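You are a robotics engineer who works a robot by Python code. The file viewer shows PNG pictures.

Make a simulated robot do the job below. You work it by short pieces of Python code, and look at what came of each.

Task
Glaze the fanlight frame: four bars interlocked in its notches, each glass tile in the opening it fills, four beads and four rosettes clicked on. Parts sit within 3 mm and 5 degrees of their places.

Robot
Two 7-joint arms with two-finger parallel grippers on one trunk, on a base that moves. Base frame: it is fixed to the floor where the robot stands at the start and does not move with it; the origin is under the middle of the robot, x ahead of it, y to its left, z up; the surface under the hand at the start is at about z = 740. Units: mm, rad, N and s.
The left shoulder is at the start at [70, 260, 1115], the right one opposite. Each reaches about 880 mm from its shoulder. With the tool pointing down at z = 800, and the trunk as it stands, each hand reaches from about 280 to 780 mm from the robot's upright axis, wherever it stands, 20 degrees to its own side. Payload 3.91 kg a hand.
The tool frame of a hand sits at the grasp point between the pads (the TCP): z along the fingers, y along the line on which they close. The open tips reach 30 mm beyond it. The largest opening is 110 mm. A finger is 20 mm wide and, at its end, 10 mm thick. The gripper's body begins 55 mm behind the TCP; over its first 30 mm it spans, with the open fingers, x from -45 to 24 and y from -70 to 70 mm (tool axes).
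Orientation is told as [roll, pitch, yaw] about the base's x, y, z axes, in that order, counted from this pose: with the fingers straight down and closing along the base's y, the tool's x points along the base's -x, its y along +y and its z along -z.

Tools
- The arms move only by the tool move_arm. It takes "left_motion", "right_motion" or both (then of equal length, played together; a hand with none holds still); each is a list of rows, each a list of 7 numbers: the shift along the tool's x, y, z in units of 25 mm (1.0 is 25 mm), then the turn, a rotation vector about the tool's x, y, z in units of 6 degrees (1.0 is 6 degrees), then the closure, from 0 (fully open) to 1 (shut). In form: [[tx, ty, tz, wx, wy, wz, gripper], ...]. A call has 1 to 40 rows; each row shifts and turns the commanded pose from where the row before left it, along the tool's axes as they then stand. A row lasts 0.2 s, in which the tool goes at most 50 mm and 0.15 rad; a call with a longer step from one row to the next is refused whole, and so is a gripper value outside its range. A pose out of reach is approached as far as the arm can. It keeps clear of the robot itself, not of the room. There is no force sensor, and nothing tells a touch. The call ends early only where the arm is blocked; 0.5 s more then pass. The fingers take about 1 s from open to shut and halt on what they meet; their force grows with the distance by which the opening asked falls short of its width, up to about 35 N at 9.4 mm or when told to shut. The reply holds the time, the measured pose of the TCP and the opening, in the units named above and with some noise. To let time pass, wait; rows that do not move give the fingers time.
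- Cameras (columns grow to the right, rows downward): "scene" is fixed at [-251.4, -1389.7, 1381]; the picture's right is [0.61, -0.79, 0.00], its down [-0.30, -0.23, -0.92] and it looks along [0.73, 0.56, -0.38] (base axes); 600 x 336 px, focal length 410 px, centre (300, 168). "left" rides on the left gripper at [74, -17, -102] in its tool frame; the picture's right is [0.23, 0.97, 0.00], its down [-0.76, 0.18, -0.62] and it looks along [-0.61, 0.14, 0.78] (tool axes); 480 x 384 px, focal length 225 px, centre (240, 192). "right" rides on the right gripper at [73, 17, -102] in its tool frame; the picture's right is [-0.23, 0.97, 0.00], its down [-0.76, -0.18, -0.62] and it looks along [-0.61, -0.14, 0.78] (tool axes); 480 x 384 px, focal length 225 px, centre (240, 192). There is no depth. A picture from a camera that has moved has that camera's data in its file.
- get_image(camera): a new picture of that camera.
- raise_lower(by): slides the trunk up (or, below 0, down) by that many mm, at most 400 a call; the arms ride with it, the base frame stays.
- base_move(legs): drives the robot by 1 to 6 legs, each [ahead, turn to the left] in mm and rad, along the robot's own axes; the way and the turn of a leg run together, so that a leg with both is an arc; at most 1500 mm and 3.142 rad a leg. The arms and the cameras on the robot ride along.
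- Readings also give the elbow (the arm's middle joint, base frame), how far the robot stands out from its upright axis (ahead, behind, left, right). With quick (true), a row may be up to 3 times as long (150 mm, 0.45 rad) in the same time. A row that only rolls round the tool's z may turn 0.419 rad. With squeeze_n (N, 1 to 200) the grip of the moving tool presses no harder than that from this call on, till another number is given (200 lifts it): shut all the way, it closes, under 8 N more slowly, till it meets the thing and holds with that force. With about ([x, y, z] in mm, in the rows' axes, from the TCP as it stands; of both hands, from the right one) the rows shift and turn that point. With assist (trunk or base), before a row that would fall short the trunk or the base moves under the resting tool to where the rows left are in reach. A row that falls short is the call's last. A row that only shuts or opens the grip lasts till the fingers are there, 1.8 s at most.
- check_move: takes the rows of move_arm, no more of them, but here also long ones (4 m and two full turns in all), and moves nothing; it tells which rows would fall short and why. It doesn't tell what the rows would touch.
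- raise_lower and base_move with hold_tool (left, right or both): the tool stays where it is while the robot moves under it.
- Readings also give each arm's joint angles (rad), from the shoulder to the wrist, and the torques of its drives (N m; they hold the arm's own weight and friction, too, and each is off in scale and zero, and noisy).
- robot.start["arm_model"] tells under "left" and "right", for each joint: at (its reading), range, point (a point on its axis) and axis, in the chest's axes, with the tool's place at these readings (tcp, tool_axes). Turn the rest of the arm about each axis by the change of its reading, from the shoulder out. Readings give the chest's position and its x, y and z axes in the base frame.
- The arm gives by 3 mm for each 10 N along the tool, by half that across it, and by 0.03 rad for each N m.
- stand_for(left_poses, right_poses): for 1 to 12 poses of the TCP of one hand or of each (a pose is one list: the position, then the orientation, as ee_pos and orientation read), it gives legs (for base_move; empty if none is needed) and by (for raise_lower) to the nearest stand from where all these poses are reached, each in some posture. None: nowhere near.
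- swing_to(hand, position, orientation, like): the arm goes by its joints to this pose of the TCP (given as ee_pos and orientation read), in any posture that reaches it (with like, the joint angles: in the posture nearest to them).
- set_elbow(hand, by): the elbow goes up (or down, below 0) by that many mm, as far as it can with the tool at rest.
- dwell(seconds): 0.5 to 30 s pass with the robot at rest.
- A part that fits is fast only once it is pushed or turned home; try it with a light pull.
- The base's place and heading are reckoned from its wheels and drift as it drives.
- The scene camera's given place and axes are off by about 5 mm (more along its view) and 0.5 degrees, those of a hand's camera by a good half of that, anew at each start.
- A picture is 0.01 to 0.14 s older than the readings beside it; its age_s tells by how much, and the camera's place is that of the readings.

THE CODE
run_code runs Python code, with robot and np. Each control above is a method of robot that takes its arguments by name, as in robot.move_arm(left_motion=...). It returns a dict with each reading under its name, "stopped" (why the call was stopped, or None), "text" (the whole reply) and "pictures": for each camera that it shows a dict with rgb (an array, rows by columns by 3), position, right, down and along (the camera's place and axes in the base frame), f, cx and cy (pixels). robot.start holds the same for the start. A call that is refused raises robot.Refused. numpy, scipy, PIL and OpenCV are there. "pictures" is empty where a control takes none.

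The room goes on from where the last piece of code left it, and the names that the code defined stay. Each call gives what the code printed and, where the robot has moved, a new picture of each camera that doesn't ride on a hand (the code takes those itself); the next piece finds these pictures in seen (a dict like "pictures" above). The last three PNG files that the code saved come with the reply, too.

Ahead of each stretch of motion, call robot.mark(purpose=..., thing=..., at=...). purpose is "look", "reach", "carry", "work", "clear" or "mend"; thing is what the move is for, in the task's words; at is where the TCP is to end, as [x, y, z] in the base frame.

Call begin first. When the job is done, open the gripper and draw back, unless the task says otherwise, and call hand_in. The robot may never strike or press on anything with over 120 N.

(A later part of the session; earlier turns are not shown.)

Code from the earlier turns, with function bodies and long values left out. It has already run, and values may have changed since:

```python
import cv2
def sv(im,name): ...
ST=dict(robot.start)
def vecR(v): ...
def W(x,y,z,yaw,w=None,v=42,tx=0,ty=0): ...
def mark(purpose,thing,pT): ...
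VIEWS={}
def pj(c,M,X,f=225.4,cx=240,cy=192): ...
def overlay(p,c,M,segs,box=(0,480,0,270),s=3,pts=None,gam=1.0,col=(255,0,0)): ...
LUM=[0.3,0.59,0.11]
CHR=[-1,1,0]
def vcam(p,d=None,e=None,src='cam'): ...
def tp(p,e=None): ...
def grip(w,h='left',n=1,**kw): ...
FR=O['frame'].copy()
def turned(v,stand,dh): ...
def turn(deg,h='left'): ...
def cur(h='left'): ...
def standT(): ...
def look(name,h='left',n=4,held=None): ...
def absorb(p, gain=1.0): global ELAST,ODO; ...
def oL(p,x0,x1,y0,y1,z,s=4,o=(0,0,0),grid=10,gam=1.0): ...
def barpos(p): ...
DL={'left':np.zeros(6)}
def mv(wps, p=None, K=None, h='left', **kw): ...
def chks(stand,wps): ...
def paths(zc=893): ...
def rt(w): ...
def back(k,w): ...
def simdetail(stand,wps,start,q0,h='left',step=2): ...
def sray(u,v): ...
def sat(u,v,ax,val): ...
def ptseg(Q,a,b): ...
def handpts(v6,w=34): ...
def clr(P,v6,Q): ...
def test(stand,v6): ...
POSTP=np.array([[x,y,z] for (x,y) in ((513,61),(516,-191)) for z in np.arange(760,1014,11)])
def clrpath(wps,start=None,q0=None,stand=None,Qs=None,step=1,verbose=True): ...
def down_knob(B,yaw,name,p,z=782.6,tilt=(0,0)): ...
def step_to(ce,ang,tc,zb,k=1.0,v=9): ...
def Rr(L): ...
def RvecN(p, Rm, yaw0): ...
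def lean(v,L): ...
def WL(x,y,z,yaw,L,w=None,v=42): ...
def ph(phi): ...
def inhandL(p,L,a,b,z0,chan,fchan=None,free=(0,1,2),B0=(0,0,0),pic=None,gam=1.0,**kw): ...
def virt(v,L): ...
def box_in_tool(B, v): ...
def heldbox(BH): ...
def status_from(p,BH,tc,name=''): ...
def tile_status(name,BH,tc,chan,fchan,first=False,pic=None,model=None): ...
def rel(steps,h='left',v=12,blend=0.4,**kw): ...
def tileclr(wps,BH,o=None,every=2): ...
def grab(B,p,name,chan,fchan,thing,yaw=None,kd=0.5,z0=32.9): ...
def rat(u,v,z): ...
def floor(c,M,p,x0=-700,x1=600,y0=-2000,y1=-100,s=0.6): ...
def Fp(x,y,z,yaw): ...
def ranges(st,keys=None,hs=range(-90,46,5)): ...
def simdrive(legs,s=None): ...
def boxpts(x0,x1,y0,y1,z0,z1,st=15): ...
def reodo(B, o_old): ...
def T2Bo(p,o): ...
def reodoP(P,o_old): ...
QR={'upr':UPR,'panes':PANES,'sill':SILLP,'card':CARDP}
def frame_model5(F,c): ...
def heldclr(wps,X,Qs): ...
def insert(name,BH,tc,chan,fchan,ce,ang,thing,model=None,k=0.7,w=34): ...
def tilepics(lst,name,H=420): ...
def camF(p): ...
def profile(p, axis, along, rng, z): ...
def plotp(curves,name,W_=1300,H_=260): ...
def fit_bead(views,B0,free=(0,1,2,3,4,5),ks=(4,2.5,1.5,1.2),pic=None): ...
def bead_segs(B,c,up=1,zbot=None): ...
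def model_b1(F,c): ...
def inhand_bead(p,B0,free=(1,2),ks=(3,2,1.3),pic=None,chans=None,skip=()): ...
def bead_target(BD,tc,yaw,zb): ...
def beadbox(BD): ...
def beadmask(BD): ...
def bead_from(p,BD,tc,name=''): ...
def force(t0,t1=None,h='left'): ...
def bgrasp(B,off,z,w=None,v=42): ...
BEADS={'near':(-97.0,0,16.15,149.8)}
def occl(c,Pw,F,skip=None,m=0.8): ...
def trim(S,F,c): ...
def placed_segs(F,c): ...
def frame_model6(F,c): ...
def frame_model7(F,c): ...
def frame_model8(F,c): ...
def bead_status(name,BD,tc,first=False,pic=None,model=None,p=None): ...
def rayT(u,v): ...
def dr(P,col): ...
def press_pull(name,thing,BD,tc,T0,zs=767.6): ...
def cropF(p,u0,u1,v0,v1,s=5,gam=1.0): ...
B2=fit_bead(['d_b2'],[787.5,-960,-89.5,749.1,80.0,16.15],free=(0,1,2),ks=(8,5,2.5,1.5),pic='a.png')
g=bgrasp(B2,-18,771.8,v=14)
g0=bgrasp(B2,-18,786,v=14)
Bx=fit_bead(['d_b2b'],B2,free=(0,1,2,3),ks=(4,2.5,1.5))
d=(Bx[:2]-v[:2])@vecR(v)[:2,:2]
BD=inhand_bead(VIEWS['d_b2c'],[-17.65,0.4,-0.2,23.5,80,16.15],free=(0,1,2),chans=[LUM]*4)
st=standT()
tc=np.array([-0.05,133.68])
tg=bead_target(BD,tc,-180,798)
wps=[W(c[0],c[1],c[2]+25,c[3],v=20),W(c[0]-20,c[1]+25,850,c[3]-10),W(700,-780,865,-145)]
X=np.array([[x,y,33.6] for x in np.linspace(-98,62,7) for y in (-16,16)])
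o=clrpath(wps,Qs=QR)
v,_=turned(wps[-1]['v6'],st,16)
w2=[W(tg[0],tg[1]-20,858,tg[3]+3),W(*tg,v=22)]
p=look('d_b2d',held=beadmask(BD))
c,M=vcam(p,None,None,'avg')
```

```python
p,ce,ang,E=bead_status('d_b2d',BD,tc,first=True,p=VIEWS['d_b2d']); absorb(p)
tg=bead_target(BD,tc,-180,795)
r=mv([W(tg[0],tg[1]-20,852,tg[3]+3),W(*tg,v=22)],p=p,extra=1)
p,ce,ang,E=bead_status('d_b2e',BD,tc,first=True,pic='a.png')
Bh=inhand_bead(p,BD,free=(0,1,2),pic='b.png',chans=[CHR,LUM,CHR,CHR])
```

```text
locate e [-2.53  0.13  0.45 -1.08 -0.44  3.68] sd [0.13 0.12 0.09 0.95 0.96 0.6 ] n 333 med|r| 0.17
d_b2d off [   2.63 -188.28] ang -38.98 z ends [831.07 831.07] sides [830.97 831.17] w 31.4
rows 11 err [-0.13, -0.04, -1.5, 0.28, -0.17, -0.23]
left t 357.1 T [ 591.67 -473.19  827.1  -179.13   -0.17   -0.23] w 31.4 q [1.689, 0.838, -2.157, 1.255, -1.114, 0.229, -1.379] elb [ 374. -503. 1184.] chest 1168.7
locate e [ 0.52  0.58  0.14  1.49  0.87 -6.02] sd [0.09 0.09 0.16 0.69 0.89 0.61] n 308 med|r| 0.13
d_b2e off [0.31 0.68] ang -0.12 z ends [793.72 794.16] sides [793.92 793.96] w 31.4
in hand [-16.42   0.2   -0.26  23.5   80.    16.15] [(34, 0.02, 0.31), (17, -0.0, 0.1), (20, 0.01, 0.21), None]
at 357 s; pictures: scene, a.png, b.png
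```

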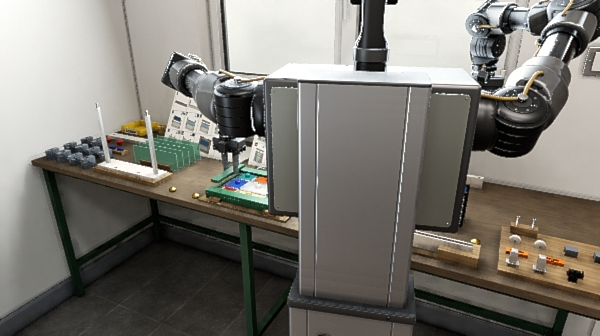

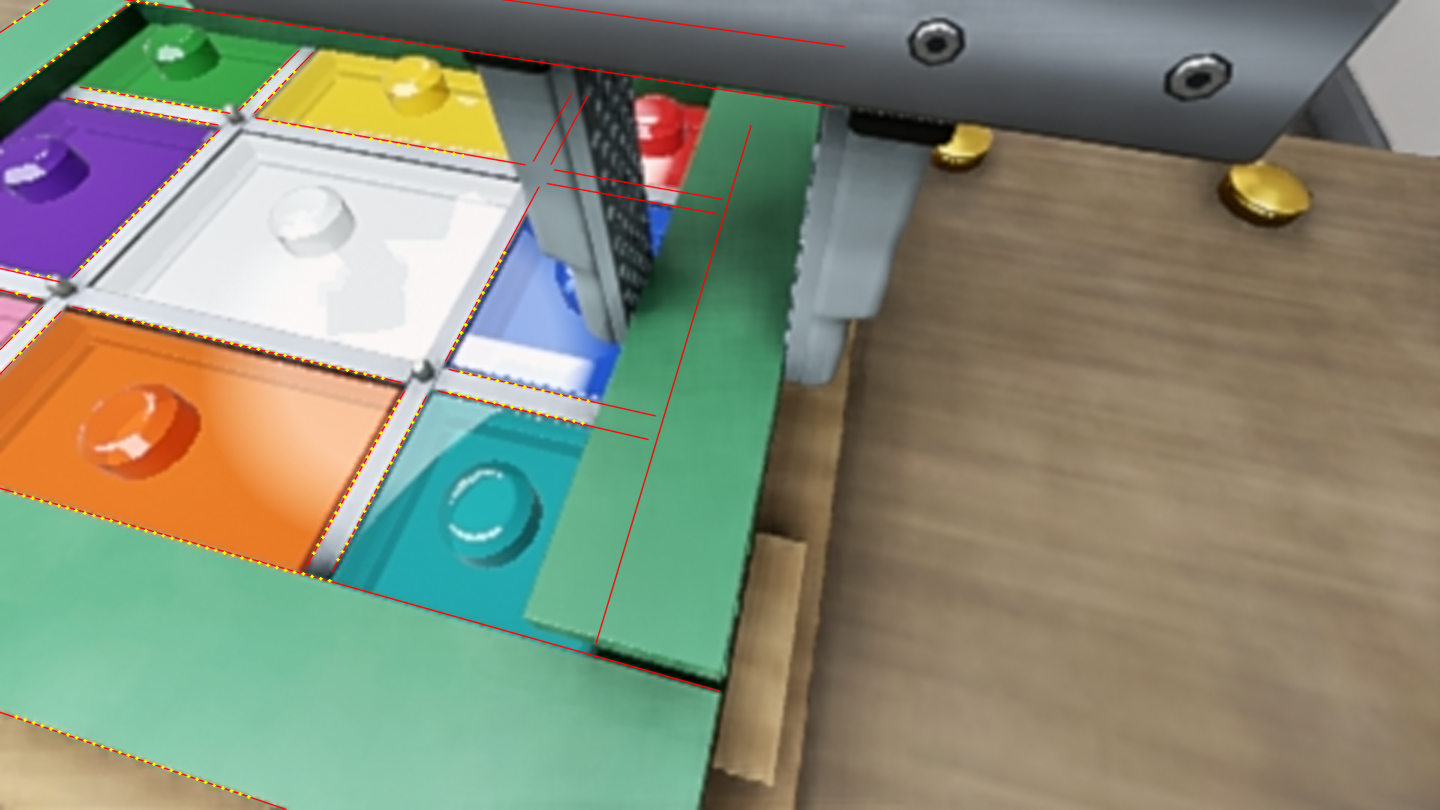

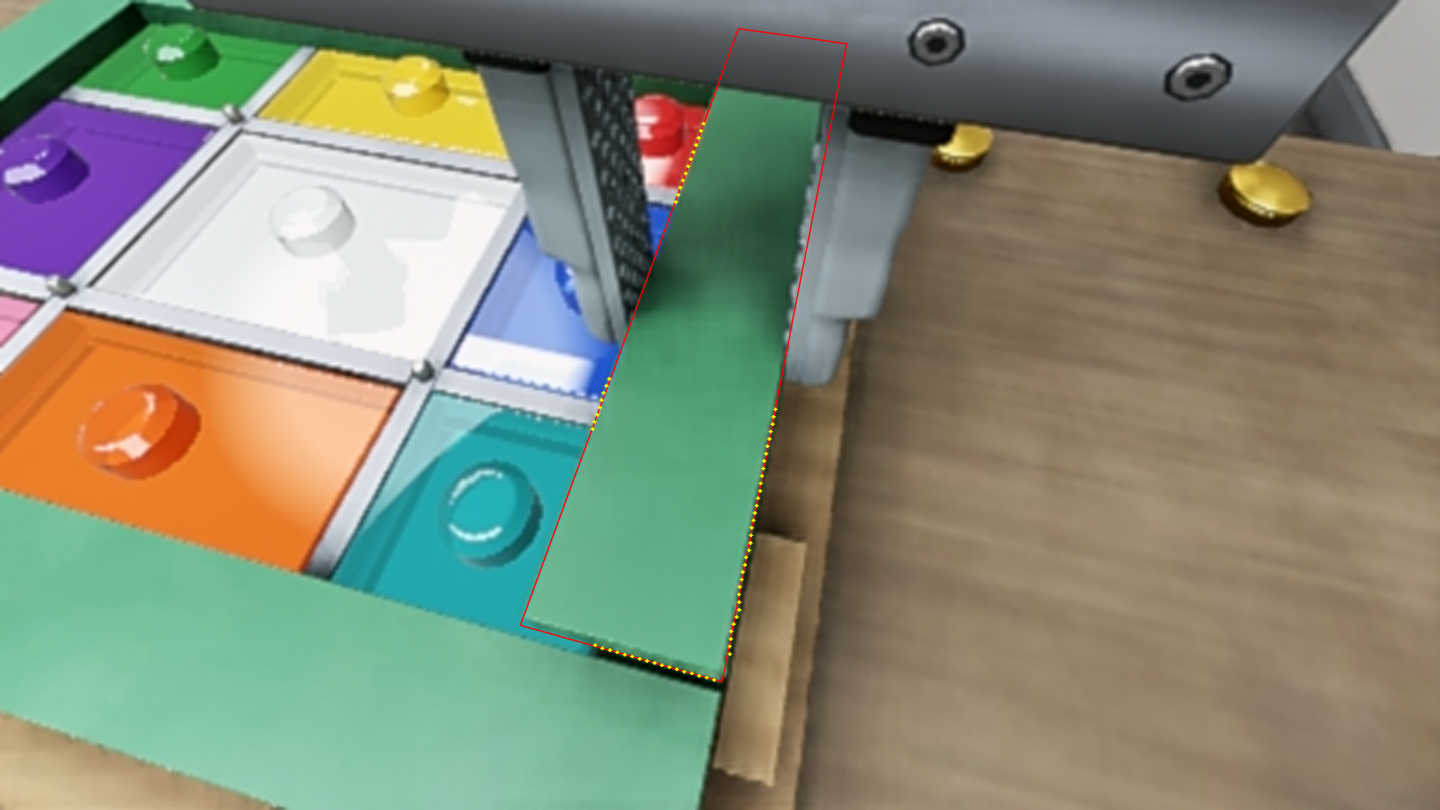

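```python
BD[0]=-17.45; BD[1]=0.3; BD[2]=-0.22
ce,ang,E=bead_from(p,BD,tc); absorb(p)
step_to(ce,ang,tc,781.0,k=0.8,v=10)
p,ce,ang,E=bead_status('d_b2f',BD,tc,pic='a.png')
```

```text
off [0.42 0.74] ang -0.09 z ends [793.72 794.16] sides [793.92 793.96] w 31.4
rows 3 err [-0.81, 0.56, -0.56, -0.07, -0.17, -0.23]
left t 357.8 T [ 591.04 -472.65  813.6  -179.48   -0.17   -0.23] w 31.4 q [1.663, 0.834, -2.155, 1.246, -1.091, 0.22, -1.377] elb [ 370. -503. 1178.] chest 1168.6
locate e [ 0.13 -0.95  0.73  1.    1.53  0.48] sd [0.1  0.09 0.16 0.89 1.35 0.65] n 276 med|r| 0.18
d_b2f off [-0.58  0.64] ang -0.05 z ends [781.34 781.64] sides [781.47 781.51] w 31.4
at 358 s; pictures: scene, a.png
```

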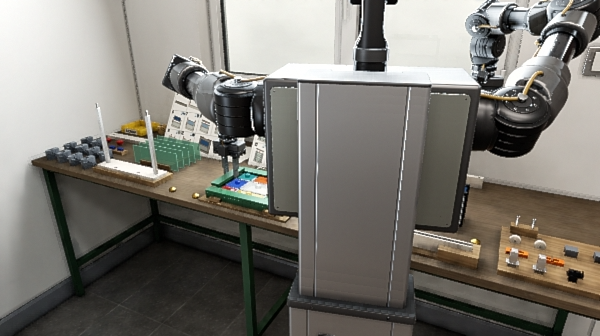

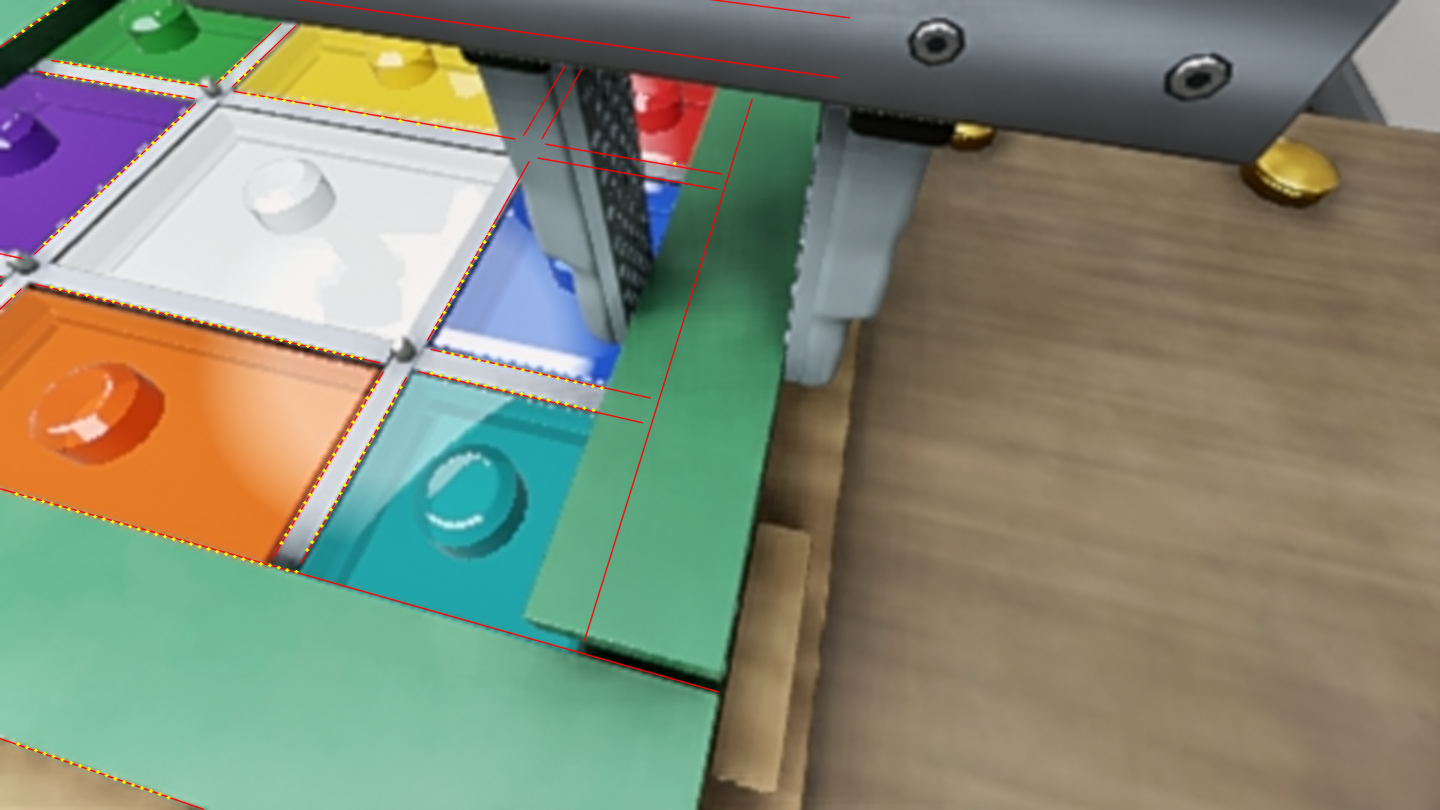

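```python
T0=np.array(ST['left_joint torques']); tc=np.array([0.1,133.68]); d=(tc-ce[:2])*0.9
rel([(d[0],d[1],-1.5),(d[0],d[1],775.3-ce[2])],v=4,extra=1); print(force(T0))
p,ce,ang,E=bead_status('d_b2g',BD,tc,pic='a.png')
```

```text
rows 4 err [-0.83, 0.29, -0.51, 0.0, -0.17, -0.23]
left t 358.6 T [ 590.88 -472.92  806.9  -179.48   -0.17   -0.23] w 31.4 q [1.648, 0.827, -2.154, 1.234, -1.079, 0.218, -1.379] elb [ 376. -505. 1176.] chest 1168.6
[ 0.81  0.16 -1.53 -0.03  0.13 -0.01]
locate e [ 0.66 -0.1   0.75  1.02  1.38 -0.86] sd [0.09 0.09 0.15 0.87 1.38 0.68] n 268 med|r| 0.19
d_b2g off [0.59 0.09] ang -0.07 z ends [774.65 775.1 ] sides [774.85 774.9 ] w 31.4
at 359 s; pictures: scene, a.png
```

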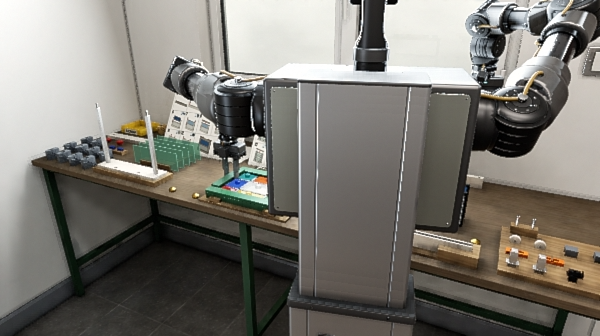

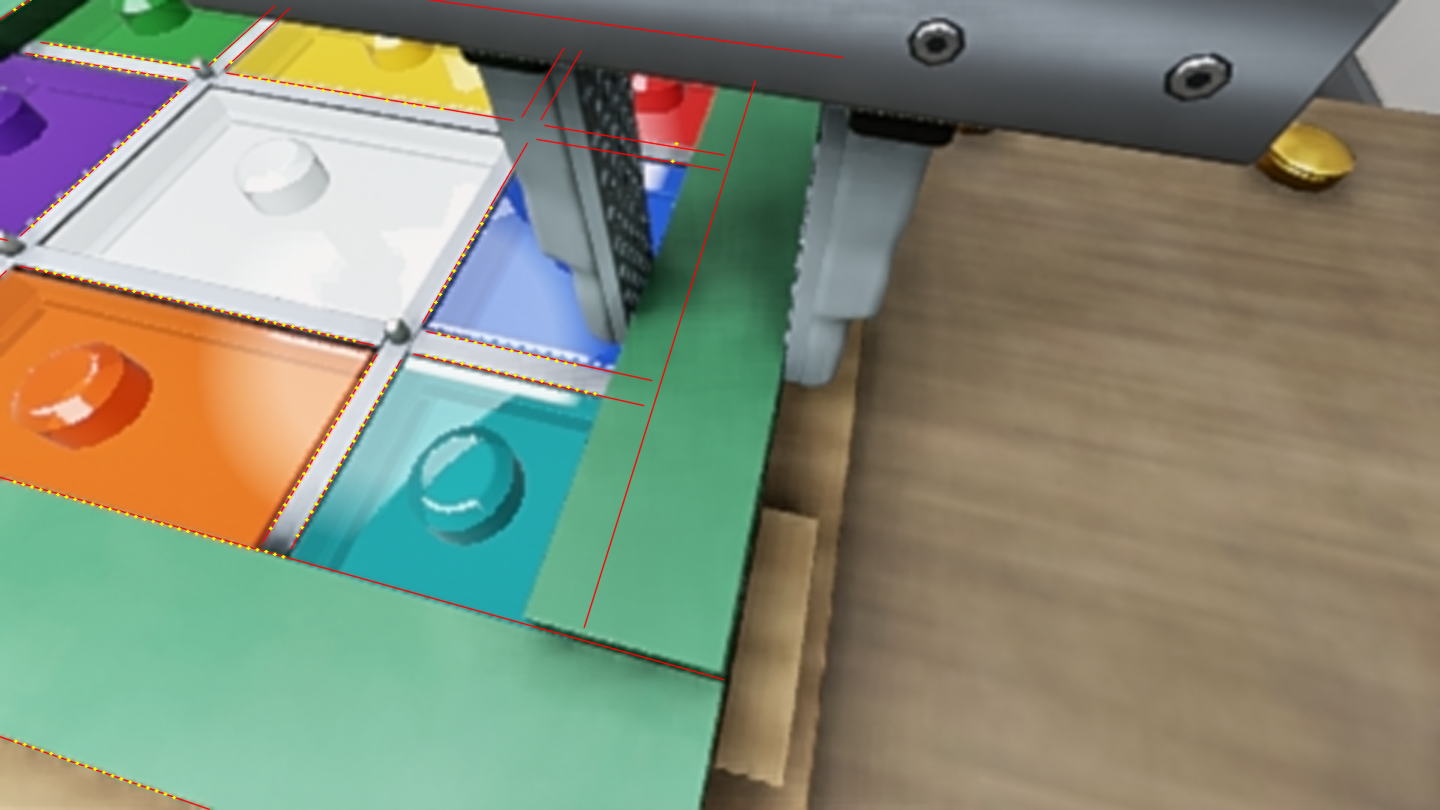

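```python
rel([(-0.4,0,-2),(-0.4,0,766.3-ce[2])],v=5,extra=1); print(force(T0))
p,ce,ang,E=bead_status('d_b2h',BD,tc,pic='a.png')
if ce[2]<768.8:
    mark('work','short bead (left): press home',cur())
    rel([(0,0,-5.5),(0,0,-11.0)],v=5,extra=2); print('press',force(T0))
    p,ce,ang,E=bead_status('d_b2p',BD,tc,pic='b.png')
    if ce[2]<768.4:
        mark('work','short bead (left): light pull to check the click',cur())
        rel([(0,0,8),(0,0,11+(ce[2]-766.3)+3.8)],v=6,extra=2); print('pull',force(T0))
        p,ce,ang,E=bead_status('d_b2q',BD,tc,pic='a.png')
```

```text
rows 4 err [1.7, -1.03, 6.77, -0.11, -0.11, -0.0]
left t 359.5 T [ 592.17 -473.95  805.1  -179.59   -0.11   -0.  ] w 31.4 q [1.637, 0.82, -2.154, 1.222, -1.077, 0.222, -1.381] elb [ 380. -506. 1170.] chest 1168.5
[  1.25   0.54 -14.84  -0.13  -0.07  -0.01]
locate e [ 0.43 -0.55  0.    1.04  0.66  0.58] sd [0.09 0.09 0.14 0.86 1.37 0.67] n 265 med|r| 0.19
d_b2h off [ 0.45 -1.03] ang -0.05 z ends [772.53 772.48] sides [772.5 772.5] w 31.4
at 360 s; pictures: scene, a.png
```

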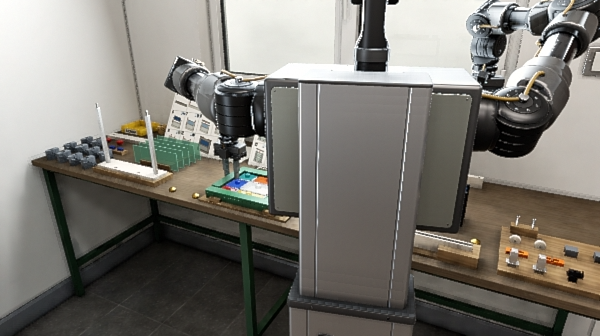

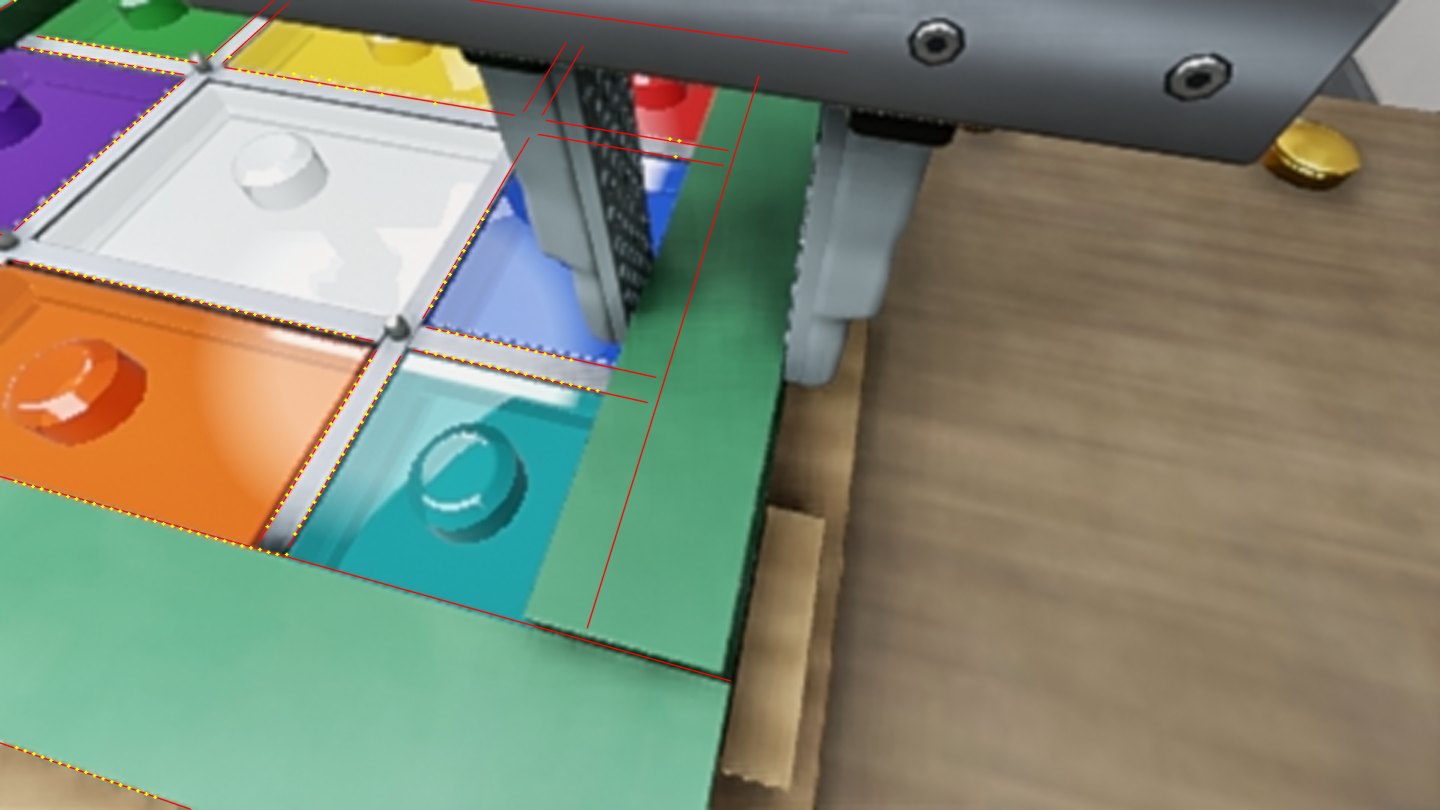

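```python
rel([(-0.2,0.5,3.8),(-0.3,1.7,3.8),(-0.3,1.7,0)],v=3,extra=1); print(force(T0))
p,ce,ang,E=bead_status('d_b2i',BD,tc,pic='a.png')
```

```text
rows 5 err [0.23, -1.67, 0.0, -0.11, -0.11, -0.12]
left t 360.6 T [ 592.07 -473.92  805.1  -179.71   -0.11   -0.12] w 31.4 q [1.637, 0.822, -2.154, 1.223, -1.075, 0.22, -1.382] elb [ 380. -505. 1170.] chest 1168.4
[ -0.72   1.39 -16.53  -0.04   0.05  -0.03]
locate e [ 0.39 -0.59 -0.04  0.78  0.87  1.19] sd [0.09 0.09 0.14 0.87 1.37 0.67] n 262 med|r| 0.17
d_b2i off [ 0.38 -1.  ] ang -0.09 z ends [772.33 772.51] sides [772.42 772.43] w 31.4
at 361 s; pictures: scene, a.png
```

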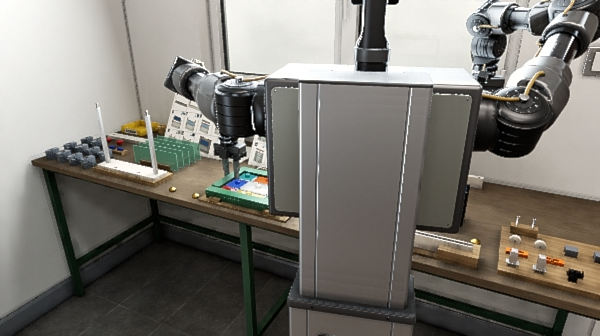

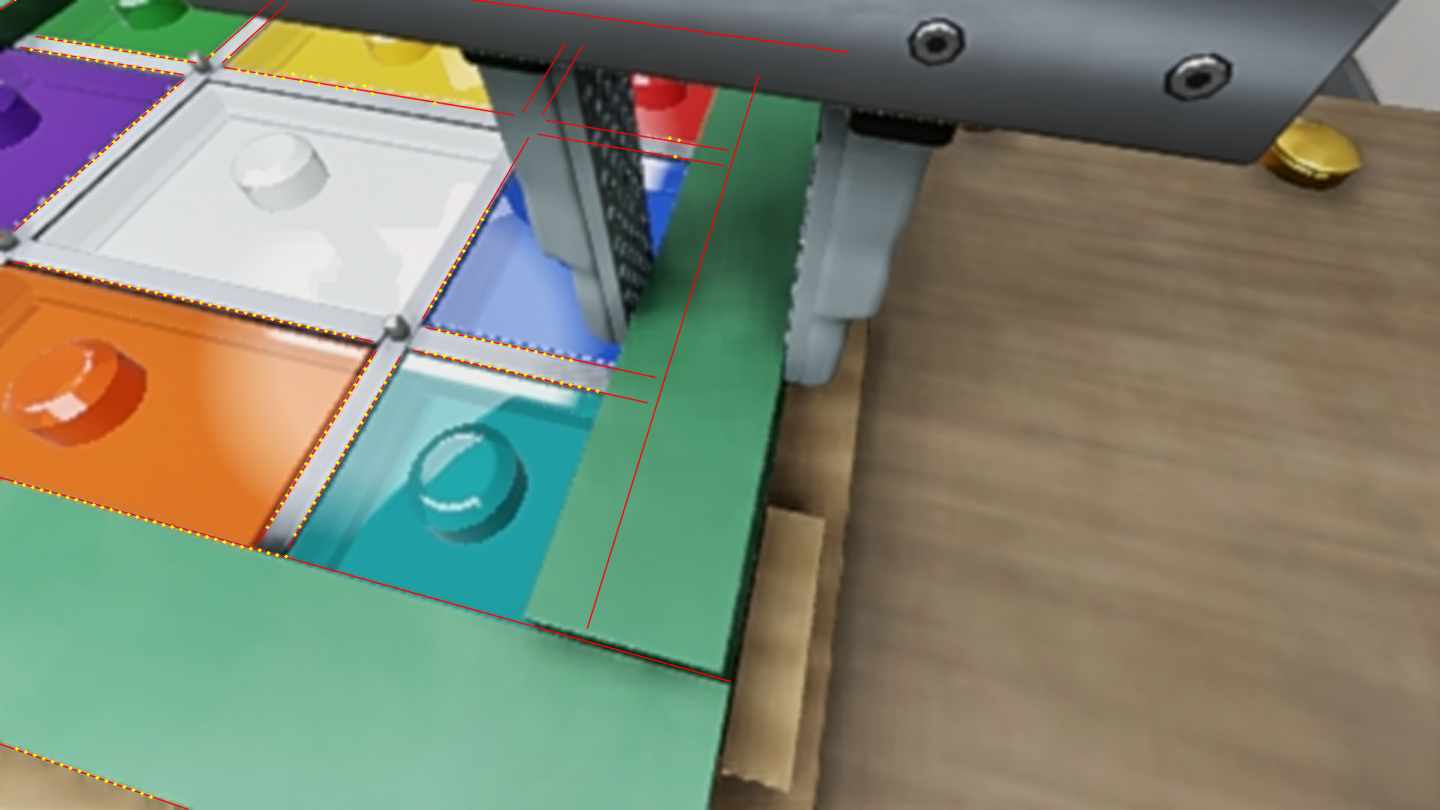

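```python
rel([(0,0,3.5),(0,0,7.0)],v=5,extra=1); print(force(T0))
p,ce,ang,E=bead_status('d_b2j',BD,tc,pic='a.png')
```

```text
rows 4 err [-0.8, 2.25, -6.0, 0.11, -0.17, -0.17]
left t 361.9 T [ 591.28 -471.68  806.1  -179.59   -0.17   -0.17] w 31.4 q [1.641, 0.829, -2.152, 1.225, -1.077, 0.22, -1.386] elb [ 376. -502. 1170.] chest 1168.8
[ 0.44  0.35 -1.28 -0.03  0.14 -0.03]
locate e [0.94 0.12 0.31 0.95 0.29 1.8 ] sd [0.09 0.09 0.15 0.87 1.36 0.68] n 265 med|r| 0.19
d_b2j off [-0.14  2.  ] ang -0.06 z ends [772.74 773.09] sides [772.88 772.95] w 31.4
at 362 s; pictures: scene, a.png
```

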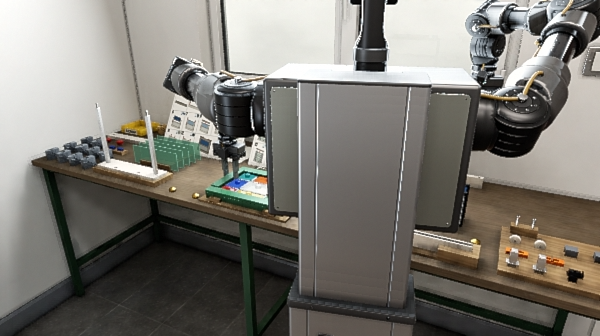

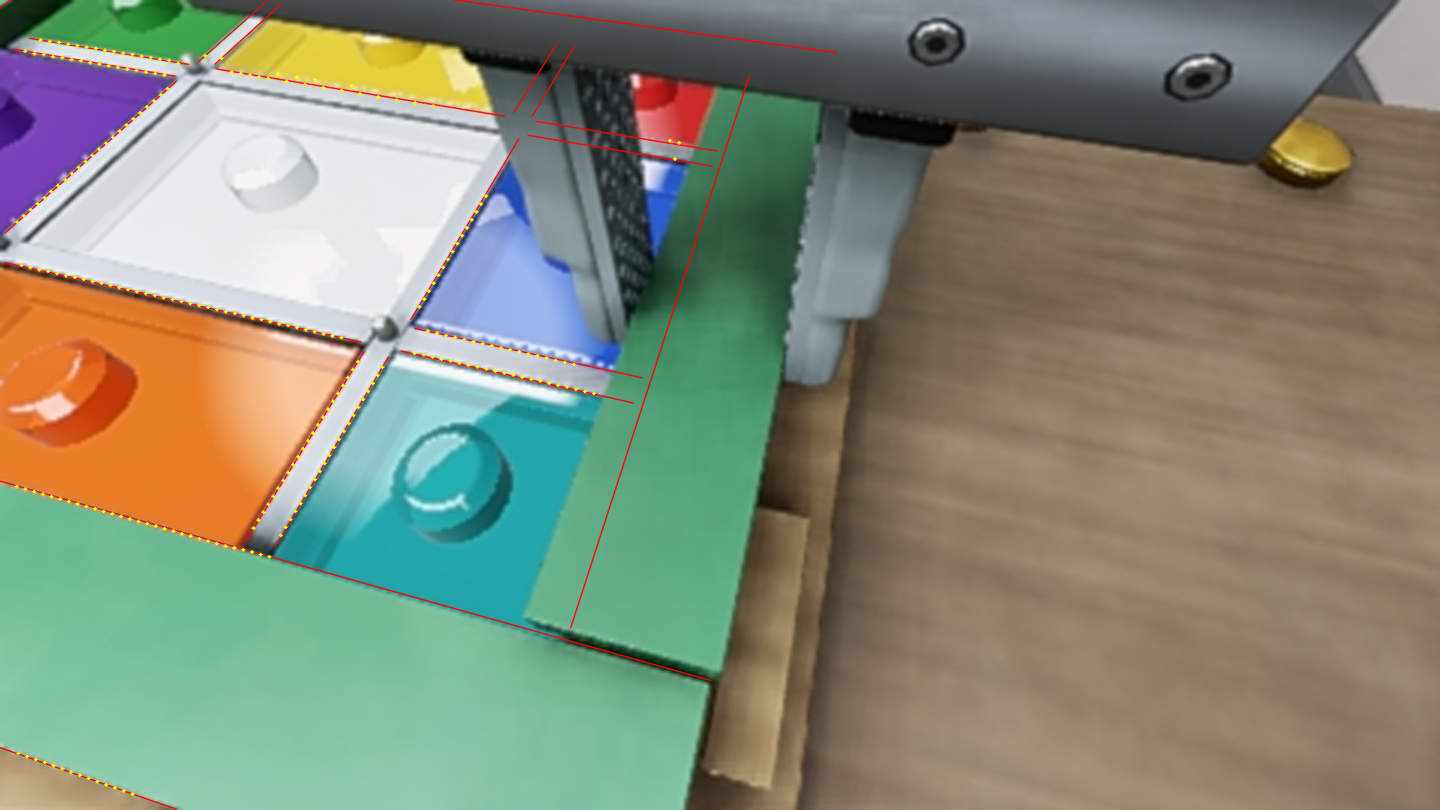

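```python
rel([(0.1,-1.0,-0.3),(0.1,-1.6,-2.0)],v=2,extra=1); print(force(T0))
p,ce,ang,E=bead_status('d_b2k',BD,tc,pic='a.png')
```

```text
rows 4 err [-1.21, 0.93, -0.5, -0.11, -0.06, -0.06]
left t 362.8 T [ 590.19 -472.34  803.6  -179.71   -0.06   -0.06] w 31.4 q [1.637, 0.827, -2.15, 1.232, -1.075, 0.215, -1.382] elb [ 376. -505. 1169.] chest 1168.9
[-1.29 -0.75 -0.69  0.01  0.05 -0.04]
locate e [ 1.11 -0.84  0.88 -0.82  0.45  1.45] sd [0.09 0.09 0.13 0.82 1.32 0.67] n 263 med|r| 0.2
d_b2k off [-0.19  0.04] ang -0.18 z ends [770.82 771.18] sides [770.98 771.02] w 31.4
at 363 s; pictures: scene, a.png
```

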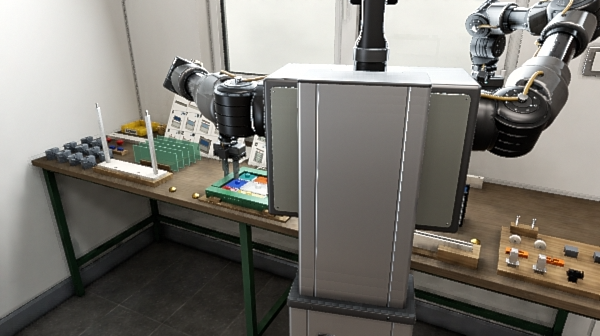

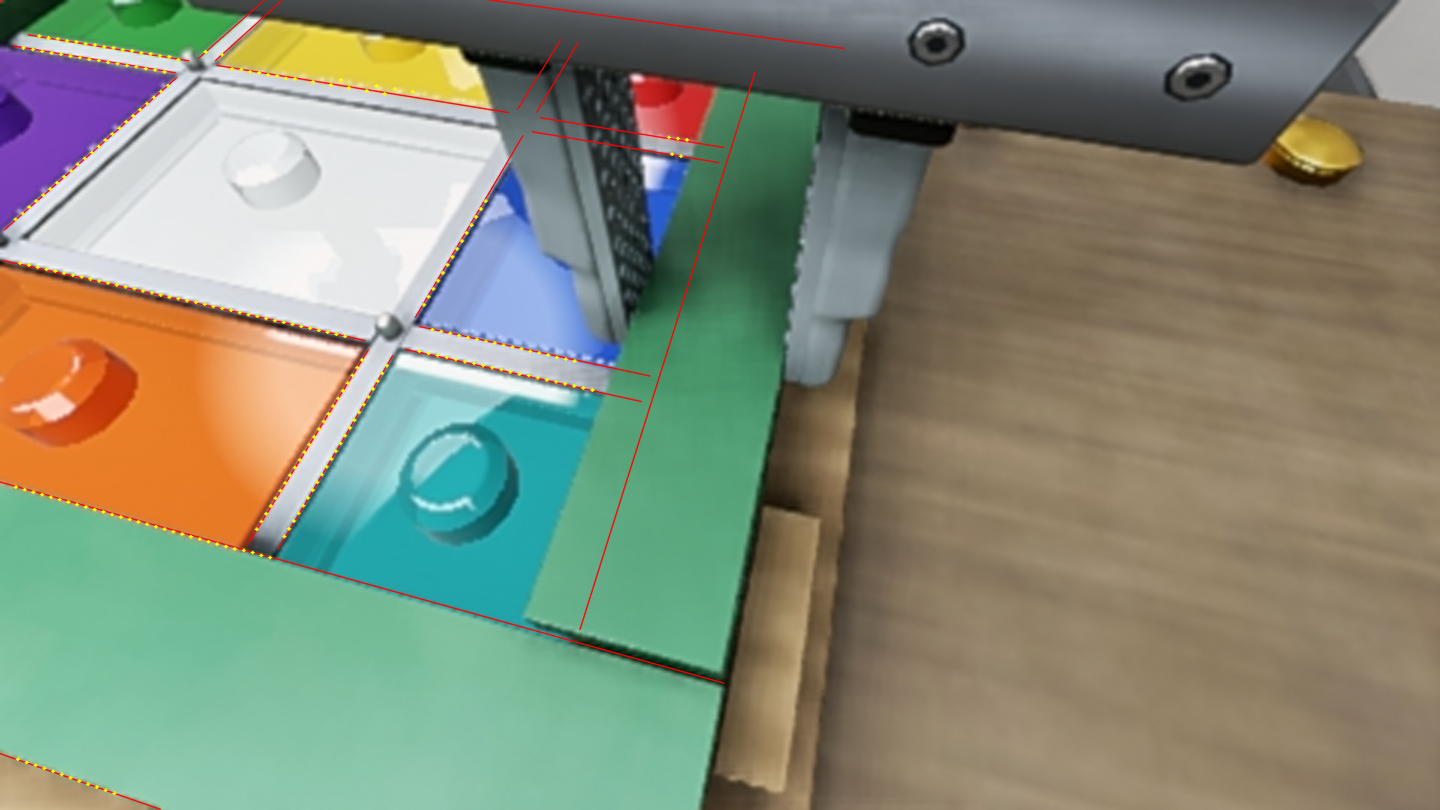

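```python
mark('work','short bead (left): press home',cur())
zc=ce[2]-15.8
rel([(0,0.2,-3.5),(0,0.2,-15.8)],v=5,extra=2); print('press',force(T0))
p,ce,ang,E=bead_status('d_b2p',BD,tc,pic='b.png')
if ce[2]<768.4:
    mark('work','short bead (left): light pull to check the click',cur())
    rel([(0,0,8),(0,0,ce[2]-zc+4.0)],v=6,extra=2); print('pull',force(T0))
    p,ce,ang,E=bead_status('d_b2q',BD,tc,pic='a.png')
```

```text
rows 6 err [1.43, 0.18, 12.6, 0.12, 0.18, -0.46]
left t 364.1 T [ 591.62 -471.96  800.4  -179.59    0.18   -0.46] w 31.4 q [1.623, 0.822, -2.149, 1.215, -1.063, 0.211, -1.388] elb [ 378. -507. 1165.] chest 1168.3
press [ -3.23  -4.25 -27.11  -0.13  -0.01   0.01]
locate e [ 0.57 -0.81  0.12  1.54  0.26  0.4 ] sd [0.09 0.09 0.13 0.83 1.34 0.69] n 254 med|r| 0.19
d_b2p off [0.41 0.76] ang -0.15 z ends [766.83 768.09] sides [767.54 767.38] w 31.4
rows 6 err [0.02, 0.1, -16.26, -0.0, 0.0, -0.34]
left t 365.4 T [ 591.64 -471.87  800.4  -179.59    0.     -0.34] w 31.4 q [1.63, 0.831, -2.145, 1.234, -1.07, 0.204, -1.381] elb [ 378. -501. 1166.] chest 1168.5
pull [ 1.25  1.87  7.33 -0.04  0.1   0.  ]
locate e [ 0.74 -0.96  0.58  0.88 -0.03 -0.44] sd [0.09 0.09 0.13 0.82 1.33 0.69] n 259 med|r| 0.2
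d_b2q off [0.41 0.76] ang -0.15 z ends [766.91 767.95] sides [767.45 767.4 ] w 31.4
at 365 s; pictures: scene, b.png, a.png
```

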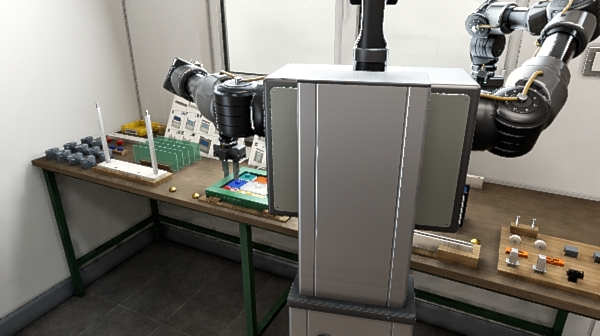

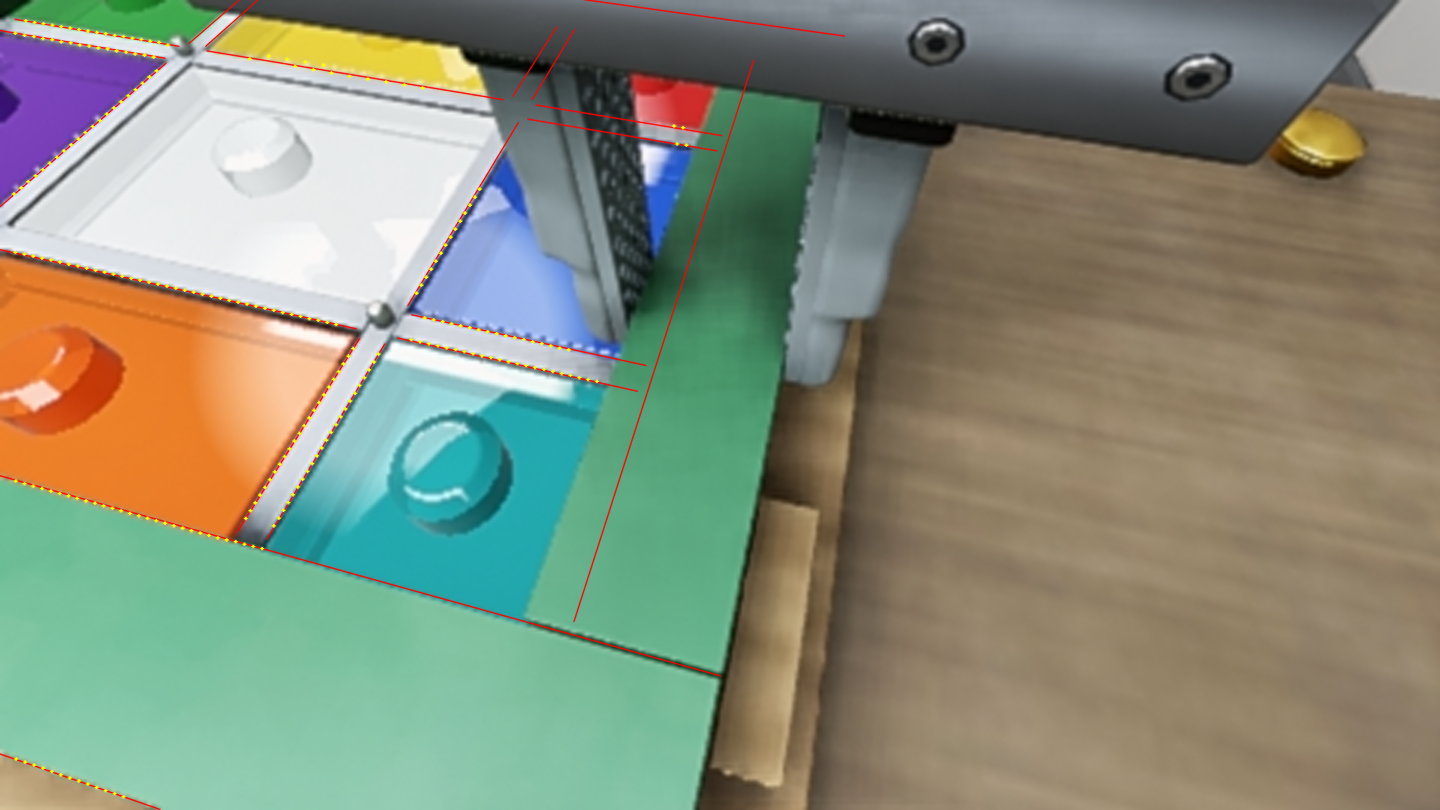

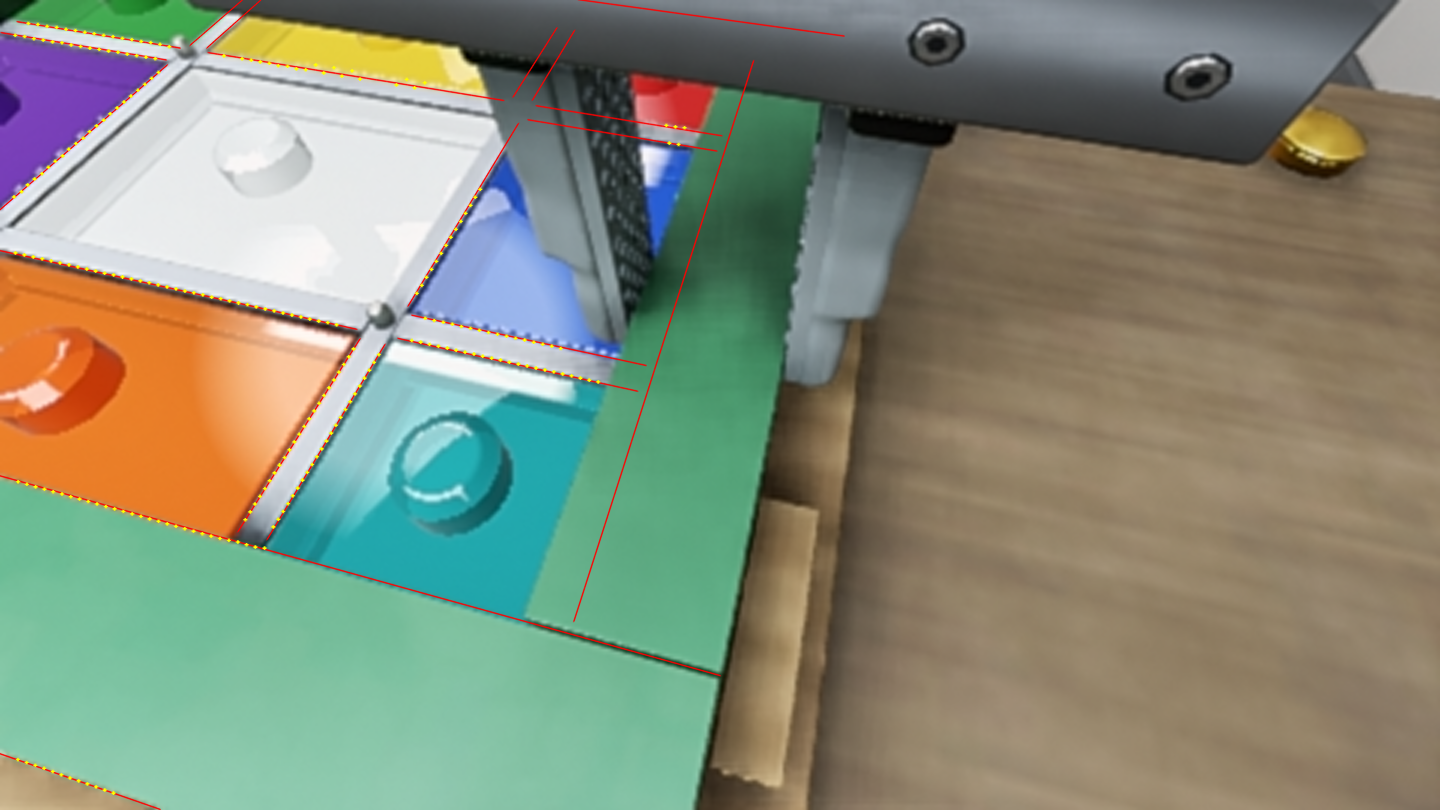

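```python
BEADS['left']=(0.3,134.2,80.0,16.15)
def cropP(p,P,r=22,s=10,gam=1.0):
    c,M=vcam(p,None,p.get('e'),'avg'); uv=pj(c,M,np.array([P],float),p['f'],p['cx'],p['cy'])[0]; u0,v0=int(uv[0])-r,int(uv[1])-r
    im=np.pad(np.clip(p['rgb'],0,255),((60,60),(60,60),(0,0)))[v0+60:v0+60+2*r,u0+60:u0+60+2*r]; im=(255*(im/255)**gam).astype(np.uint8)
    return cv2.resize(im,None,fx=s,fy=s,interpolation=cv2.INTER_CUBIC)[::-1,::-1]
sv(np.hstack([cropP(VIEWS['d_b2e'],[470,-310,743]),cropP(VIEWS['d_b2f'],[470,-310,743]),cropP(VIEWS['d_b2e'],[465,-415,743])]),'a.png')
ims=[]
for k in ['r4h','r5h','r6h','b5','b6','b7']:
    if k in VIEWS:
        print(k,tp(VIEWS[k]).round(1)); 
        try: ims.append(cropP(VIEWS[k],[465,-415,743],r=22,s=6))
        except Exception as e: print(e)
sv(np.hstack(ims),'b.png')
sv(np.hstack([cropP(VIEWS['d_b3'],[592,-1302,743]),cropP(VIEWS['pk0'],[591,-1306,743]),cropP(VIEWS['pk1'],[591,-1306,743])]),'c.png')
```

```text
r4h [ 511.2 -512.8  834.2 -178.6   -0.1   -0. ]
r5h [ 509.1 -514.3  817.4 -179.    -0.    -0. ]
r6h [ 508.9 -514.6  805.8 -179.1   -0.1    0. ]
b5 [ 575.3 -507.6  823.5 -123.2  -16.5   11.3]
b6 [ 576.4 -506.   816.3 -123.6  -16.4   11.4]
b7 [ 575.6 -506.2  809.  -123.6  -16.4   11.4]
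at 365 s; pictures: a.png, b.png, c.png
```

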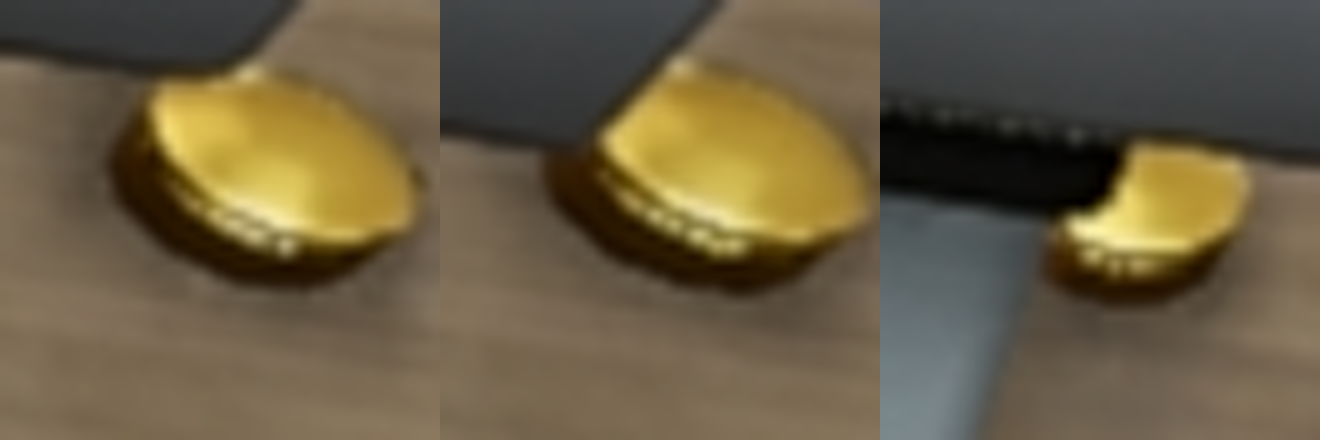

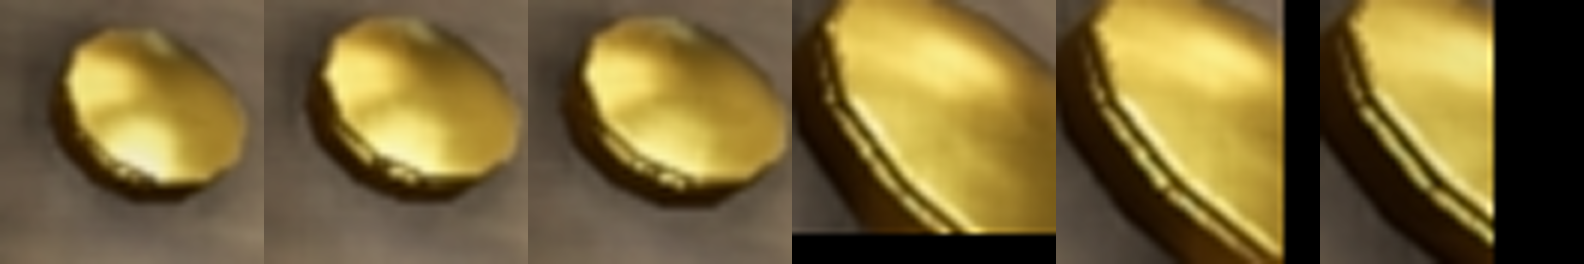

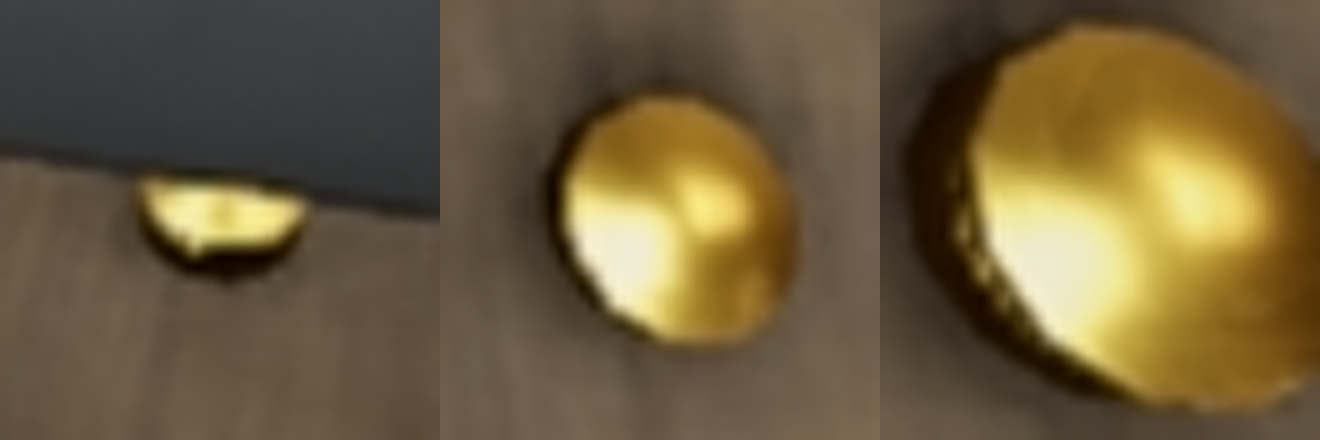

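```python
for nm,z in (('a.png',738.1),('b.png',746.1)):
    sv(np.hstack([oL(VIEWS[k],440,490,-440,-390,z,s=8,grid=5,gam=0.6) for k in ['r4h','r6h','b5','b7']]),nm)
print(LUM,CHR)
```

```text
[0.3, 0.59, 0.11] [-1, 1, 0]
at 365 s; pictures: a.png, b.png
```

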